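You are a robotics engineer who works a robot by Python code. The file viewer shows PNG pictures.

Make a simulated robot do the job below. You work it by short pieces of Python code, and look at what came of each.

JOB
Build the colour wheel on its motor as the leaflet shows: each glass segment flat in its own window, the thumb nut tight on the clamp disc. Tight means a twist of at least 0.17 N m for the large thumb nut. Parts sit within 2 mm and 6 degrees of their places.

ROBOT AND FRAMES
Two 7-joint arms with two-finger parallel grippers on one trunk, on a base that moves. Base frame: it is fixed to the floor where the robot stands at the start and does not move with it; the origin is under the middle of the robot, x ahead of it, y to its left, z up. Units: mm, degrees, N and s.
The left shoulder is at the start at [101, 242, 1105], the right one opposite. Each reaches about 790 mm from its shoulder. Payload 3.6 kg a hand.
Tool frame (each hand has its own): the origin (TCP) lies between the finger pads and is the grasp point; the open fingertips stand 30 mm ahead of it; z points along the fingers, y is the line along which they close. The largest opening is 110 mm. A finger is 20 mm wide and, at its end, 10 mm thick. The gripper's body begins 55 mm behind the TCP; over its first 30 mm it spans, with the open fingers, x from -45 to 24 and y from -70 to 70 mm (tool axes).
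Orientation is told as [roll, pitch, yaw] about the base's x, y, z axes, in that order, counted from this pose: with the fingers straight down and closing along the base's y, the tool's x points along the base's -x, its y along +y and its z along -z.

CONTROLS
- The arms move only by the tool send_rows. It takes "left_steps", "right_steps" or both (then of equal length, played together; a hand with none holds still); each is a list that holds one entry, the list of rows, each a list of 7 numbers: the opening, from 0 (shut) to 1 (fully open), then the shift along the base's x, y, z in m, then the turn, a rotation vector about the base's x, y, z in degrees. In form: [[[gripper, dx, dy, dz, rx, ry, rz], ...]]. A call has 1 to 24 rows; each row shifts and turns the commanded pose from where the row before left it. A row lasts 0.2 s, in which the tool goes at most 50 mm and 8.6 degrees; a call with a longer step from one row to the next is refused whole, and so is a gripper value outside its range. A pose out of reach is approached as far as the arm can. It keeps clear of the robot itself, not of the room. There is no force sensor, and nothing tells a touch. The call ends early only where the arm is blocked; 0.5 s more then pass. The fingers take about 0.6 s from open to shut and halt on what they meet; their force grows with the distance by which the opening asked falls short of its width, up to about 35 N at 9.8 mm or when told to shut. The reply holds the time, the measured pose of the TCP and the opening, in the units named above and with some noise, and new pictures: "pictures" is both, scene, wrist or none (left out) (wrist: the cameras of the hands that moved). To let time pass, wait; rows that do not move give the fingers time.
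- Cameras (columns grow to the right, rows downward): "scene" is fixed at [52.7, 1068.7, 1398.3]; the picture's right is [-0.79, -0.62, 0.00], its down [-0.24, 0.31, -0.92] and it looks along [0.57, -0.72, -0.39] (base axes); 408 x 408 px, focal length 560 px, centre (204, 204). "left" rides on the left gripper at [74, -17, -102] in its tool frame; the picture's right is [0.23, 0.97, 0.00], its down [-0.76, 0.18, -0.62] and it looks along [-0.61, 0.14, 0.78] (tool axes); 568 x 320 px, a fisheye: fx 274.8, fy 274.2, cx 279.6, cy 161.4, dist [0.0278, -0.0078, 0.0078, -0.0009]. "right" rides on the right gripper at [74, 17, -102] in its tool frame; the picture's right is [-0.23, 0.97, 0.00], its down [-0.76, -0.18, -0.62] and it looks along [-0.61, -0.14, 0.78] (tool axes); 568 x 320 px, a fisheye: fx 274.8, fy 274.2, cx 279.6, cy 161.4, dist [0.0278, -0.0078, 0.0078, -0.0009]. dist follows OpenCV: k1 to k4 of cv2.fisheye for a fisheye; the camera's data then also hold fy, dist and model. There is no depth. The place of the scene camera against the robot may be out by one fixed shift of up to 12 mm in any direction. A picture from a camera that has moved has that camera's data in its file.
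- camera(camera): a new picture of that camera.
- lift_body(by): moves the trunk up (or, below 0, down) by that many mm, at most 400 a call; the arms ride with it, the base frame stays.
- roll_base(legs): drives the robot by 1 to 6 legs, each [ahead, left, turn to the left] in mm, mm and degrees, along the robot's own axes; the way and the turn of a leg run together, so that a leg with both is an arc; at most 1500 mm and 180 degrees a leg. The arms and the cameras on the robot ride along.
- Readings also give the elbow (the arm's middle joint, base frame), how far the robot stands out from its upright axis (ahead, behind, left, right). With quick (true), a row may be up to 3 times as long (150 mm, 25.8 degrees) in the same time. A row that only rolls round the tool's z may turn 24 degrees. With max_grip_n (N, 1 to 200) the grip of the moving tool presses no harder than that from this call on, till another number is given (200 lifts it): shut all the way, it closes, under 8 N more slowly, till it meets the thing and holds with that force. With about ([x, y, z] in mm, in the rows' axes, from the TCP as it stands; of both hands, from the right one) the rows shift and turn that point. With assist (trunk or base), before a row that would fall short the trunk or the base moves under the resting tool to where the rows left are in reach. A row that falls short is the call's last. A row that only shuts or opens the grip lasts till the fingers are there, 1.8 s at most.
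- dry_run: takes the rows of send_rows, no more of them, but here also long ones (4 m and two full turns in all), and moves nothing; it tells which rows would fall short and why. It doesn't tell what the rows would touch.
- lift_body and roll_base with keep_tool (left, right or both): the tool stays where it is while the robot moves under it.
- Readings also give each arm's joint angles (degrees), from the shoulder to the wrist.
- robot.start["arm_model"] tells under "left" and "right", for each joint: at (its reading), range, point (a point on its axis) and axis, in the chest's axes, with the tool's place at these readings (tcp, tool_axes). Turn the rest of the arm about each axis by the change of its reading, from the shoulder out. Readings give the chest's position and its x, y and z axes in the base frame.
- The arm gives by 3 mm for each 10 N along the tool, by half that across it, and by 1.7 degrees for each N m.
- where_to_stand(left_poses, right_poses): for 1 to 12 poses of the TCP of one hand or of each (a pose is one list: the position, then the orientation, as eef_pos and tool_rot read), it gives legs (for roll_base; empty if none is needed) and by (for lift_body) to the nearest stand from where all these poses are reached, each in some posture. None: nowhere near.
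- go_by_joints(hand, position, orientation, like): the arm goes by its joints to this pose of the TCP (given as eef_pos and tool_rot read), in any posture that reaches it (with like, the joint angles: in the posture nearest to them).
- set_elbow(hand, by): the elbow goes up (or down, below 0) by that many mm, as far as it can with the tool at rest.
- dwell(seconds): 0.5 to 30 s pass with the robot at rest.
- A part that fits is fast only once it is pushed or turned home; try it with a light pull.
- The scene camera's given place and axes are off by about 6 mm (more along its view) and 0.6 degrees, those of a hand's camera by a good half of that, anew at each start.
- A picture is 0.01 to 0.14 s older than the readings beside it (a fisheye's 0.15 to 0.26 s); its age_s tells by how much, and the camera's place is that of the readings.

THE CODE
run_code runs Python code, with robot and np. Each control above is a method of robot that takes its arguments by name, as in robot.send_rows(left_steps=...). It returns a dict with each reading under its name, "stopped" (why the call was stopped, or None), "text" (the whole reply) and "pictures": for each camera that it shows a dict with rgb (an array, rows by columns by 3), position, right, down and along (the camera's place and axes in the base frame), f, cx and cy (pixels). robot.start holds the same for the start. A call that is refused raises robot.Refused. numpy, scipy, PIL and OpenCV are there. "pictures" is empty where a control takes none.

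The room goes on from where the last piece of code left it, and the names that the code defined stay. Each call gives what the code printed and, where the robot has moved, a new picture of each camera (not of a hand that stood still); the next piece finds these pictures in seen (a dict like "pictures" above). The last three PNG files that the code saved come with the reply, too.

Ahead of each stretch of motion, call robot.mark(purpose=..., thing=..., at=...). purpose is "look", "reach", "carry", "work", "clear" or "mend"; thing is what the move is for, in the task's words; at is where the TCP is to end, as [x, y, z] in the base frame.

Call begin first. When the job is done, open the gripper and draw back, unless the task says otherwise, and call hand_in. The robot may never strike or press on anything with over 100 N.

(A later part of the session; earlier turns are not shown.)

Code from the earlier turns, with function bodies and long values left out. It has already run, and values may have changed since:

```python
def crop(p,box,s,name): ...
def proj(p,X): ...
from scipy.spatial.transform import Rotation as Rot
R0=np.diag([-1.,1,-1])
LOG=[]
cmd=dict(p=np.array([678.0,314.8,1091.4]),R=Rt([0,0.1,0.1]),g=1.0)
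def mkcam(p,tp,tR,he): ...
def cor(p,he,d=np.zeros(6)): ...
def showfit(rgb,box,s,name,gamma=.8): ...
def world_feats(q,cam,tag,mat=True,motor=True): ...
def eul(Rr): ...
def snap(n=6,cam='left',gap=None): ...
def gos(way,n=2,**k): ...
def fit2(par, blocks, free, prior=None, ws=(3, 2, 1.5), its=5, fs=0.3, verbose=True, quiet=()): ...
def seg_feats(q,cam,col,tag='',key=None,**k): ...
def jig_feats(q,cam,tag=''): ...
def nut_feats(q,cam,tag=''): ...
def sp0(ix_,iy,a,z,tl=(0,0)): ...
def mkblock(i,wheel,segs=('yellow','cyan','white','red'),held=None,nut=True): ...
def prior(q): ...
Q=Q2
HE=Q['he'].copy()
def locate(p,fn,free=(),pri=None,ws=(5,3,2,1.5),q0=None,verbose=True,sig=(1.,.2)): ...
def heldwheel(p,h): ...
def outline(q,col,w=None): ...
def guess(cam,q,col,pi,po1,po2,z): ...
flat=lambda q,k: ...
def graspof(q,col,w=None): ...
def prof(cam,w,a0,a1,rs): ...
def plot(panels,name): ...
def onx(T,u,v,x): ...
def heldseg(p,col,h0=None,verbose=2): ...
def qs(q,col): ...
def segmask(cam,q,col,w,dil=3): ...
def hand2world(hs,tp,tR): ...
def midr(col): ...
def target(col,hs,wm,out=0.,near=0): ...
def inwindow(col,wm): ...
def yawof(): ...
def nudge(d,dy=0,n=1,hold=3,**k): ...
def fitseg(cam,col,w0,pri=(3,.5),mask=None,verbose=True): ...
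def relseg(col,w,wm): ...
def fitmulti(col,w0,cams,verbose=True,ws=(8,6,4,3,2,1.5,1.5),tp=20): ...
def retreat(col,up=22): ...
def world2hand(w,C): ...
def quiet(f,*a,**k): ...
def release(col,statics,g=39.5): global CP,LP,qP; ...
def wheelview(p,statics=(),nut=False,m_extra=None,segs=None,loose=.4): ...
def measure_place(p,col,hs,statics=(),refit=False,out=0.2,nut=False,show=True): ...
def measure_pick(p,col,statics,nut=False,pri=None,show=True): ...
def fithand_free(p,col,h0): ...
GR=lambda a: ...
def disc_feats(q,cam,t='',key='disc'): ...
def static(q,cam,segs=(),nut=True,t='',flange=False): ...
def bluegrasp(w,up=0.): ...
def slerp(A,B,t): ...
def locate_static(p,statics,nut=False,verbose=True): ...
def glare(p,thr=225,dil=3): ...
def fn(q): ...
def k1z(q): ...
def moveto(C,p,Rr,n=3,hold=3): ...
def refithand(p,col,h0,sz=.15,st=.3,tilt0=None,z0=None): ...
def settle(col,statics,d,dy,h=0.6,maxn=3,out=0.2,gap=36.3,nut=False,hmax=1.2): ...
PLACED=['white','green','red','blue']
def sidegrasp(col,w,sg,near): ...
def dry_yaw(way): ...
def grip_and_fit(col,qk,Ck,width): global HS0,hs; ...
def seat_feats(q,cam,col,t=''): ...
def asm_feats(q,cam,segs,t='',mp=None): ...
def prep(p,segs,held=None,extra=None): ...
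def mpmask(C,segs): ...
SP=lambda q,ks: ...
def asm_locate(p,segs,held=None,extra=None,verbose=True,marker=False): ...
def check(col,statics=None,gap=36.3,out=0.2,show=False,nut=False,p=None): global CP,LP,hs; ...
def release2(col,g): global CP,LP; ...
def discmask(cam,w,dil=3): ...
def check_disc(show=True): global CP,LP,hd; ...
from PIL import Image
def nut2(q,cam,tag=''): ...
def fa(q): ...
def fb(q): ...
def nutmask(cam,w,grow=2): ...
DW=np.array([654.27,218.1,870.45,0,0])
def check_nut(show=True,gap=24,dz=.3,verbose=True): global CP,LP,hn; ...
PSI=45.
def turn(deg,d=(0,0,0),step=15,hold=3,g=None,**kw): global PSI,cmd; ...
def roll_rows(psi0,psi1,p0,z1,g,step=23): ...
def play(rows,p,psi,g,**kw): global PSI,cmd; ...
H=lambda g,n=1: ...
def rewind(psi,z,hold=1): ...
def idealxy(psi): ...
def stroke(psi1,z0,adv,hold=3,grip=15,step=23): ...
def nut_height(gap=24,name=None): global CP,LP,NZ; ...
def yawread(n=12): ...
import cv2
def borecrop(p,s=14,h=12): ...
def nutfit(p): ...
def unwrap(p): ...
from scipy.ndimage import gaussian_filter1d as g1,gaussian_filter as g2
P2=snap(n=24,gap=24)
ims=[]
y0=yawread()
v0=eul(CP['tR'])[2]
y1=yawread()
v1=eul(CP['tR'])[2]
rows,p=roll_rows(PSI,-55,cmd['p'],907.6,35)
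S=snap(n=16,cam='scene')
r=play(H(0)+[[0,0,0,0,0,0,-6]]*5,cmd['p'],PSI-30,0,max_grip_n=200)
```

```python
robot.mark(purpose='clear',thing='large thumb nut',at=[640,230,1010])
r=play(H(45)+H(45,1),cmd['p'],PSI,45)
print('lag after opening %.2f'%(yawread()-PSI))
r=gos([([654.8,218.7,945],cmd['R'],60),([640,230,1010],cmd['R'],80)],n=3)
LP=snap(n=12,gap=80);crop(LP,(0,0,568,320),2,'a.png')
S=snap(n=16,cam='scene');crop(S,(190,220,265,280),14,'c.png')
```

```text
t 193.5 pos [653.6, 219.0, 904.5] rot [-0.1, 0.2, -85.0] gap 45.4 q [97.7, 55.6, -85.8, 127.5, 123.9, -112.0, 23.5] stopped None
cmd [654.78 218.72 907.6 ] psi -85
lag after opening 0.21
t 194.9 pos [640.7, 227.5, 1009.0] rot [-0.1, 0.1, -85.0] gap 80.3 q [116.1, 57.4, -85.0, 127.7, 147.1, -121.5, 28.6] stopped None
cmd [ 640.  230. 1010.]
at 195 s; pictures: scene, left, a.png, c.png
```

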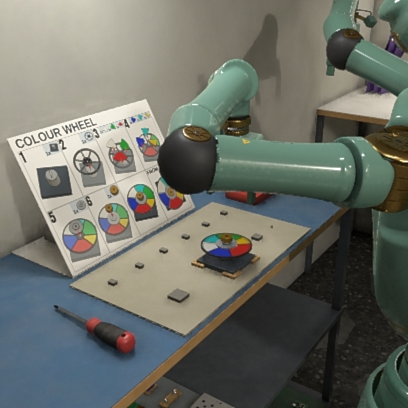

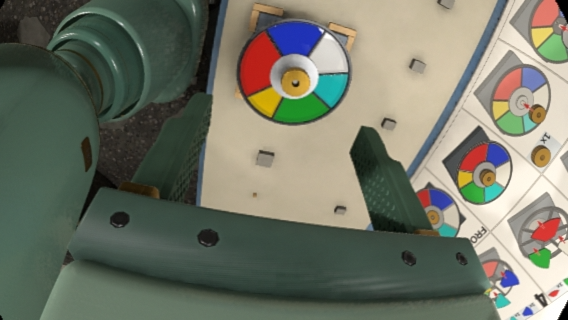

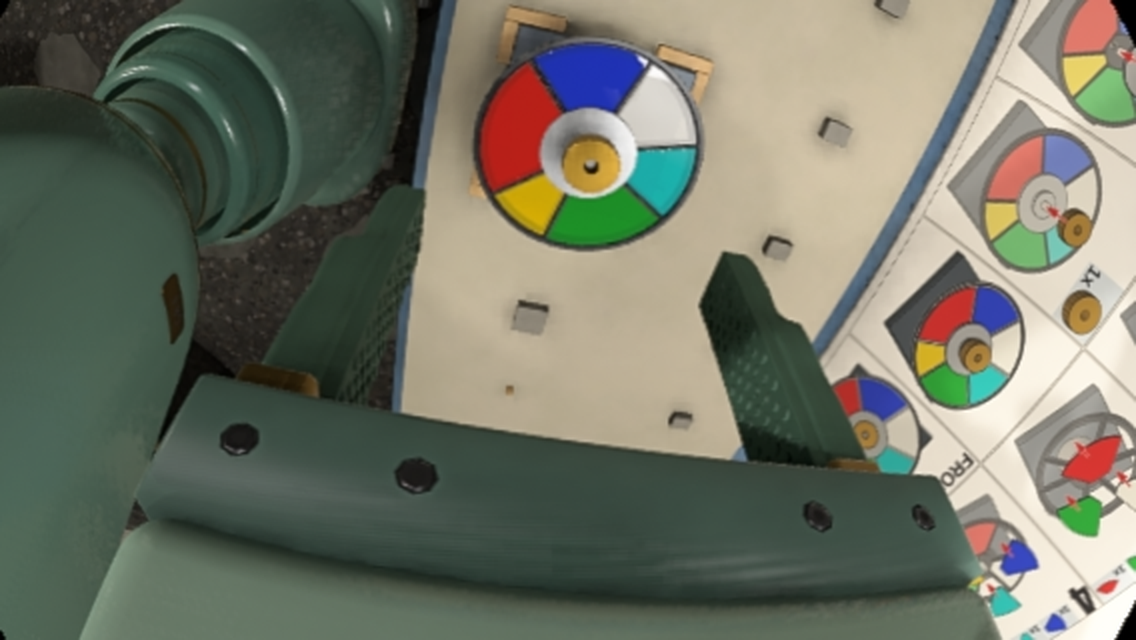

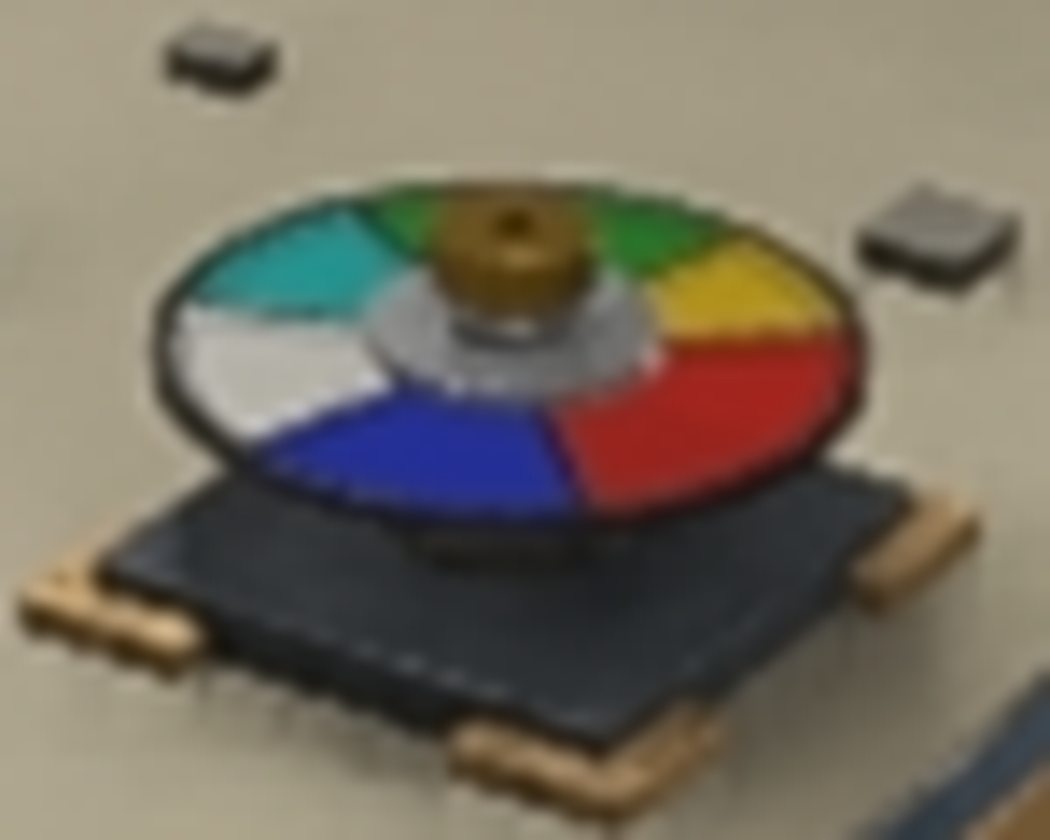

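```python
c0=cor(LP,HE);ex=nutmask(c0,np.array([654.2,218.2,886.4]),3)|discmask(c0,DW,dil=3)
qq,CP=asm_locate(LP,PLACED,extra=ex)
showfit(LP['rgb'],(225,0,370,135),8,'a.png')
C=dict(CP,mask=LP['mask'])
q=fit2(dict(Q,nut=np.array([654.2,218.15,886.4])),[(lambda q:[f for f in nut2(q,C) if f['name']!='ntN'],None)],['nut'],lambda q:[[(q['nut'][2]-886.4)/.1]],ws=(3,2,1.5))
C2=dict(CP,mask=LP['mask']|nutmask(CP,q['nut'],.5))
q=fit2(dict(Q,disc=DW.copy()),[(lambda q:disc_feats(q,C2),None)],['disc'],lambda q:[q['disc'][3:]/.1,[(q['disc'][2]-870.3)/.1]],ws=(3,2,1.5))
crop(LP,(225,0,370,135),8,'b.png')
```

```text
Ro 86 0.04/0.19 | whi 46 -0.02/0.20 | gre 45 0.11/0.10 | red 51 0.00/0.10 | blu 44 -0.01/0.28 | cya 44 0.06/0.18 | yel 45 0.09/0.08
  d [ 1.89 -0.02  0.92 -0.31  0.11 -0.29] +- [0.25 0.24 0.15 0.1  0.1  0.04]
tool [ 640.17  228.22 1008.76] [ -0.11  -0.25 -85.1 ] cmd [ 640.  230. 1010.]
ntF 26 0.11/0.09 | nb 6 1.25/0.25 | nh 12 -0.52/0.24
  nut [654.18 218.58 886.39] +- [0.08 0.09 0.1 ]
dF 13 -0.14/0.15 | dN 26 0.05/0.21
  disc [653.65 217.68 870.31  -0.02   0.  ] +- [0.08 0.08 0.1  0.1  0.1 ]
at 195 s; pictures: a.png, b.png
```

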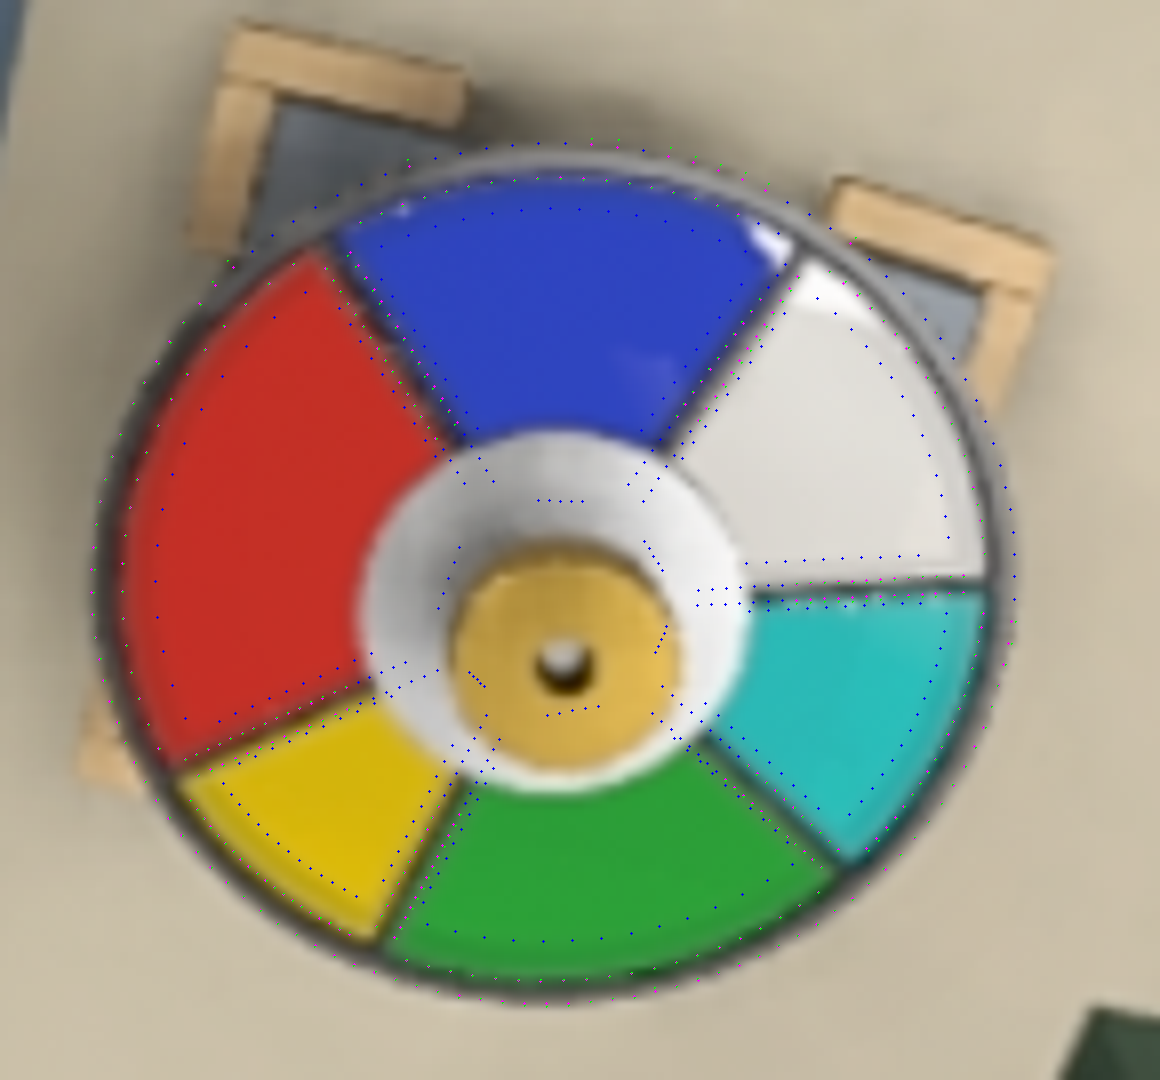

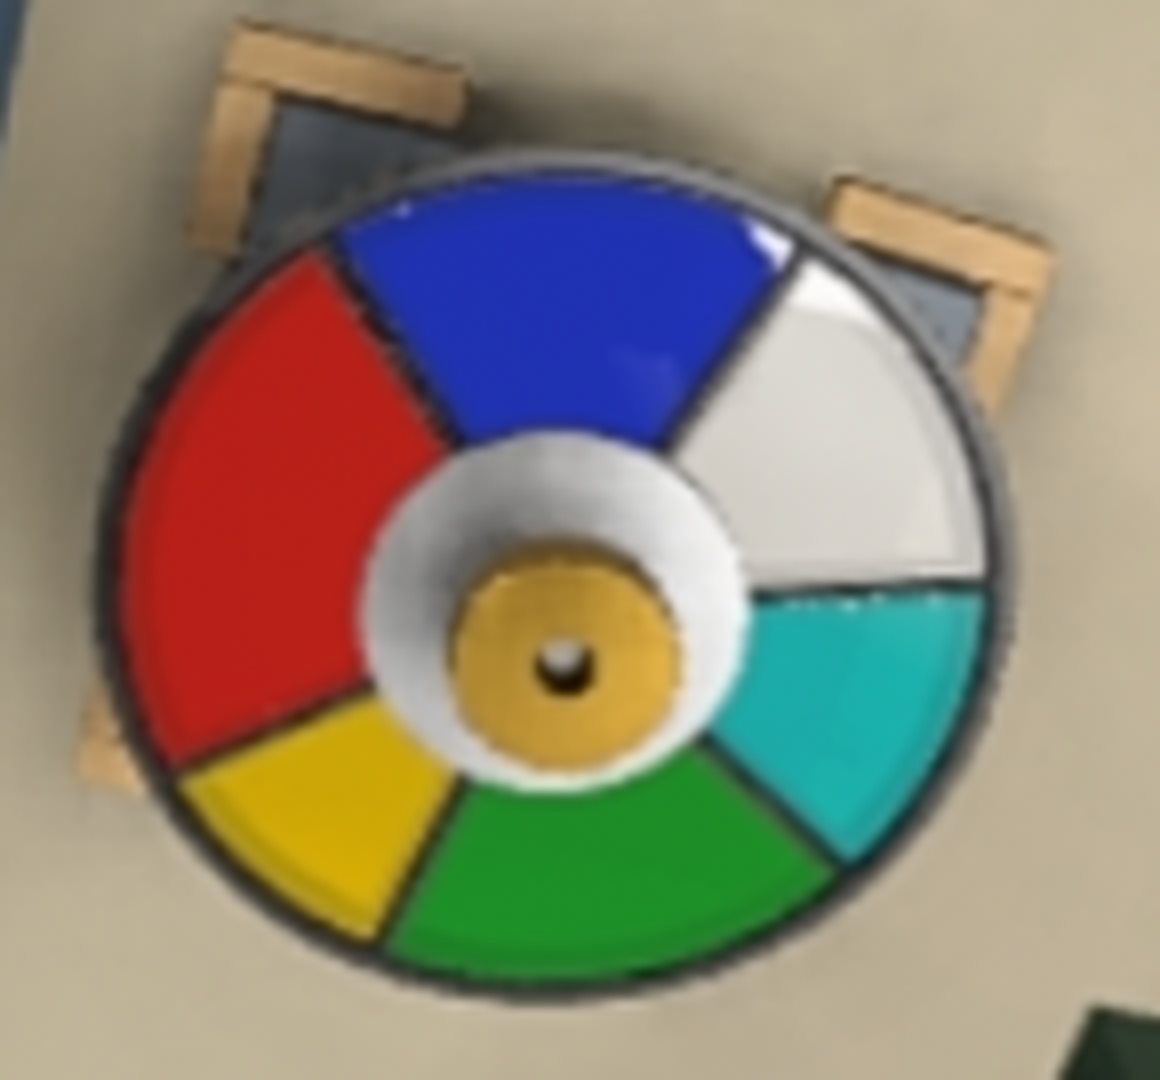

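```python
for p in (LOG[-2],LOG[-1]):
    print('age',p.get('age_s'),'reading yaw',round(eul(cor(p,HE)['tR'])[2],2))
    for y0 in (0,2.):
        q=dict(Q,d=np.array([0,0,0,0,0,y0]))
        q=fit2(q,[(lambda q:world_feats(q,cor(p,HE,q['d']),'',motor=False)+jig_feats(q,cor(p,HE,q['d']),''),None)],['d'],lambda q:[q['d'][:3]/1.5,q['d'][3:5]/.2,[q['d'][5]/3]],ws=(8,6,4,2.5,1.5),quiet=('d',))
        print('  yaw against mat and jig',round(eul(cor(p,HE,q['d'])['tR'])[2],2))
S0=robot.start['pictures']['scene']['rgb']
Image.fromarray(np.concatenate([S0,S['rgb']],1)).resize((1632,816),Image.LANCZOS).save('a.png')
```

```text
age 0.203 reading yaw -84.23
mat 40 0.03/0.12 | jF 20 -0.16/0.25 | jN 11 0.02/0.20
  yaw against mat and jig -82.19
mat 40 0.03/0.12 | jF 20 -0.16/0.25 | jN 11 0.02/0.20
  yaw against mat and jig -82.19
age 0.188 reading yaw -84.8
mat 37 -0.01/0.06 | jF 28 -0.14/0.25 | jN 18 0.02/0.10
  yaw against mat and jig -84.99
mat 37 -0.01/0.06 | jF 28 -0.14/0.25 | jN 18 0.02/0.10
  yaw against mat and jig -84.99
at 195 s; pictures: a.png
```

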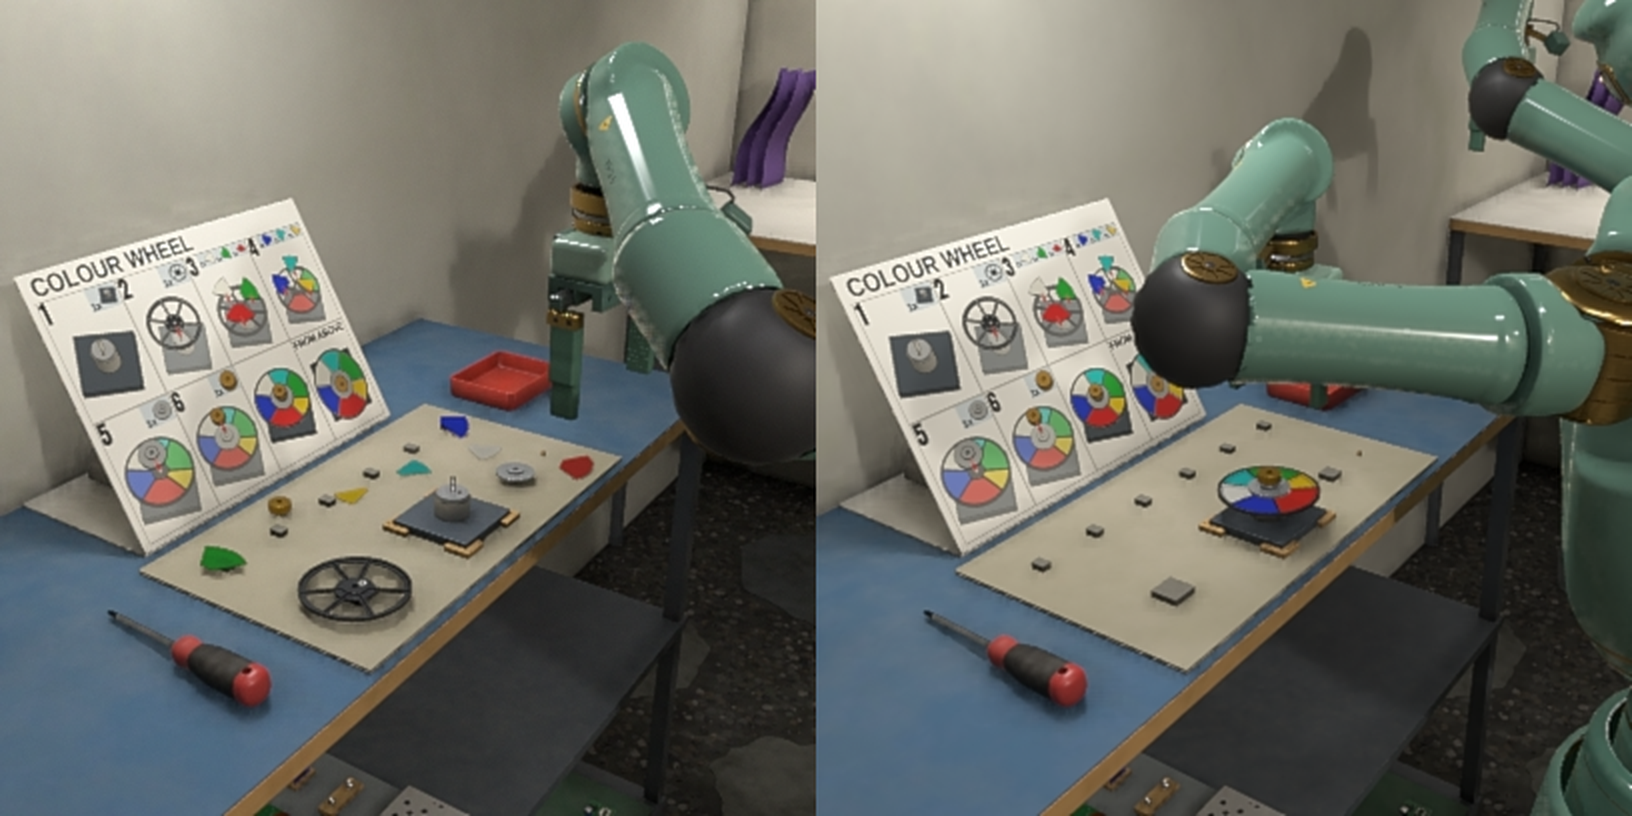

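```python
for i,p in enumerate(LOG):
    c=cor(p,HE);e=Rot.from_matrix(c['tR']@p['cmd']['R'].T).as_rotvec(degrees=True)
    dy=Rot.from_matrix(p['cmd']['R']@LOG[i-1]['cmd']['R'].T).as_rotvec(degrees=True)[2] if i else 0
    if abs(dy)>4:
        try:
            q=dict(Q,d=np.zeros(6))
            q=fit2(q,[(lambda q:world_feats(q,cor(p,HE,q['d']),'',motor=False),None)],['d'],lambda q:[q['d'][:3]/1.5,q['d'][3:5]/.2,[q['d'][5]/3]],ws=(10,8,6,4,2.5,1.5),verbose=False);v=q['d'][5]
        except Exception as ex: v=np.nan
        print(i,'turn %.0f'%dy,'reading-cmd %.2f'%e[2],'picture-reading %.2f'%v)
```

```text
1 turn -12 reading-cmd -0.07 picture-reading -0.14
2 turn -5 reading-cmd -0.10 picture-reading -0.25
5 turn -72 reading-cmd 0.09 picture-reading 1.04
17 turn -127 reading-cmd 0.01 picture-reading -0.10
23 turn 43 reading-cmd -0.18 picture-reading -0.17
26 turn 26 reading-cmd 0.10 picture-reading -0.18
30 turn 80 reading-cmd -0.13 picture-reading -0.02
34 turn -6 reading-cmd 0.14 picture-reading -0.22
39 turn -14 reading-cmd -0.16 picture-reading -0.00
44 turn 89 reading-cmd 0.10 picture-reading -0.21
47 turn -102 reading-cmd 0.07 picture-reading -0.13
55 turn 20 reading-cmd 0.09 picture-reading -0.21
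58 turn 107 reading-cmd -0.10 picture-reading -0.17
64 turn 40 reading-cmd 0.11 picture-reading -0.35
68 turn 160 reading-cmd 0.30 picture-reading -0.23
75 turn 25 reading-cmd -0.05 picture-reading -0.15
78 turn 32 reading-cmd -0.01 picture-reading -0.06
82 turn 80 reading-cmd 0.30 picture-reading -0.19
85 turn 45 reading-cmd 0.04 picture-reading -0.19
89 turn -90 reading-cmd 0.08 picture-reading -0.07
90 turn -120 reading-cmd 0.02 picture-reading -0.17
91 turn -135 reading-cmd 0.10 picture-reading -0.14
93 turn -15 reading-cmd -0.03 picture-reading -0.11
94 turn 20 reading-cmd -0.09 picture-reading -0.20
99 turn -10 reading-cmd 0.09 picture-reading -0.27
103 turn -110 reading-cmd -0.03 picture-reading 0.11
104 turn -30 reading-cmd 0.77 picture-reading 2.19
at 195 s; pictures: none, as the robot has not moved
```

Request:
hand_in()

```text
Handed in.
```

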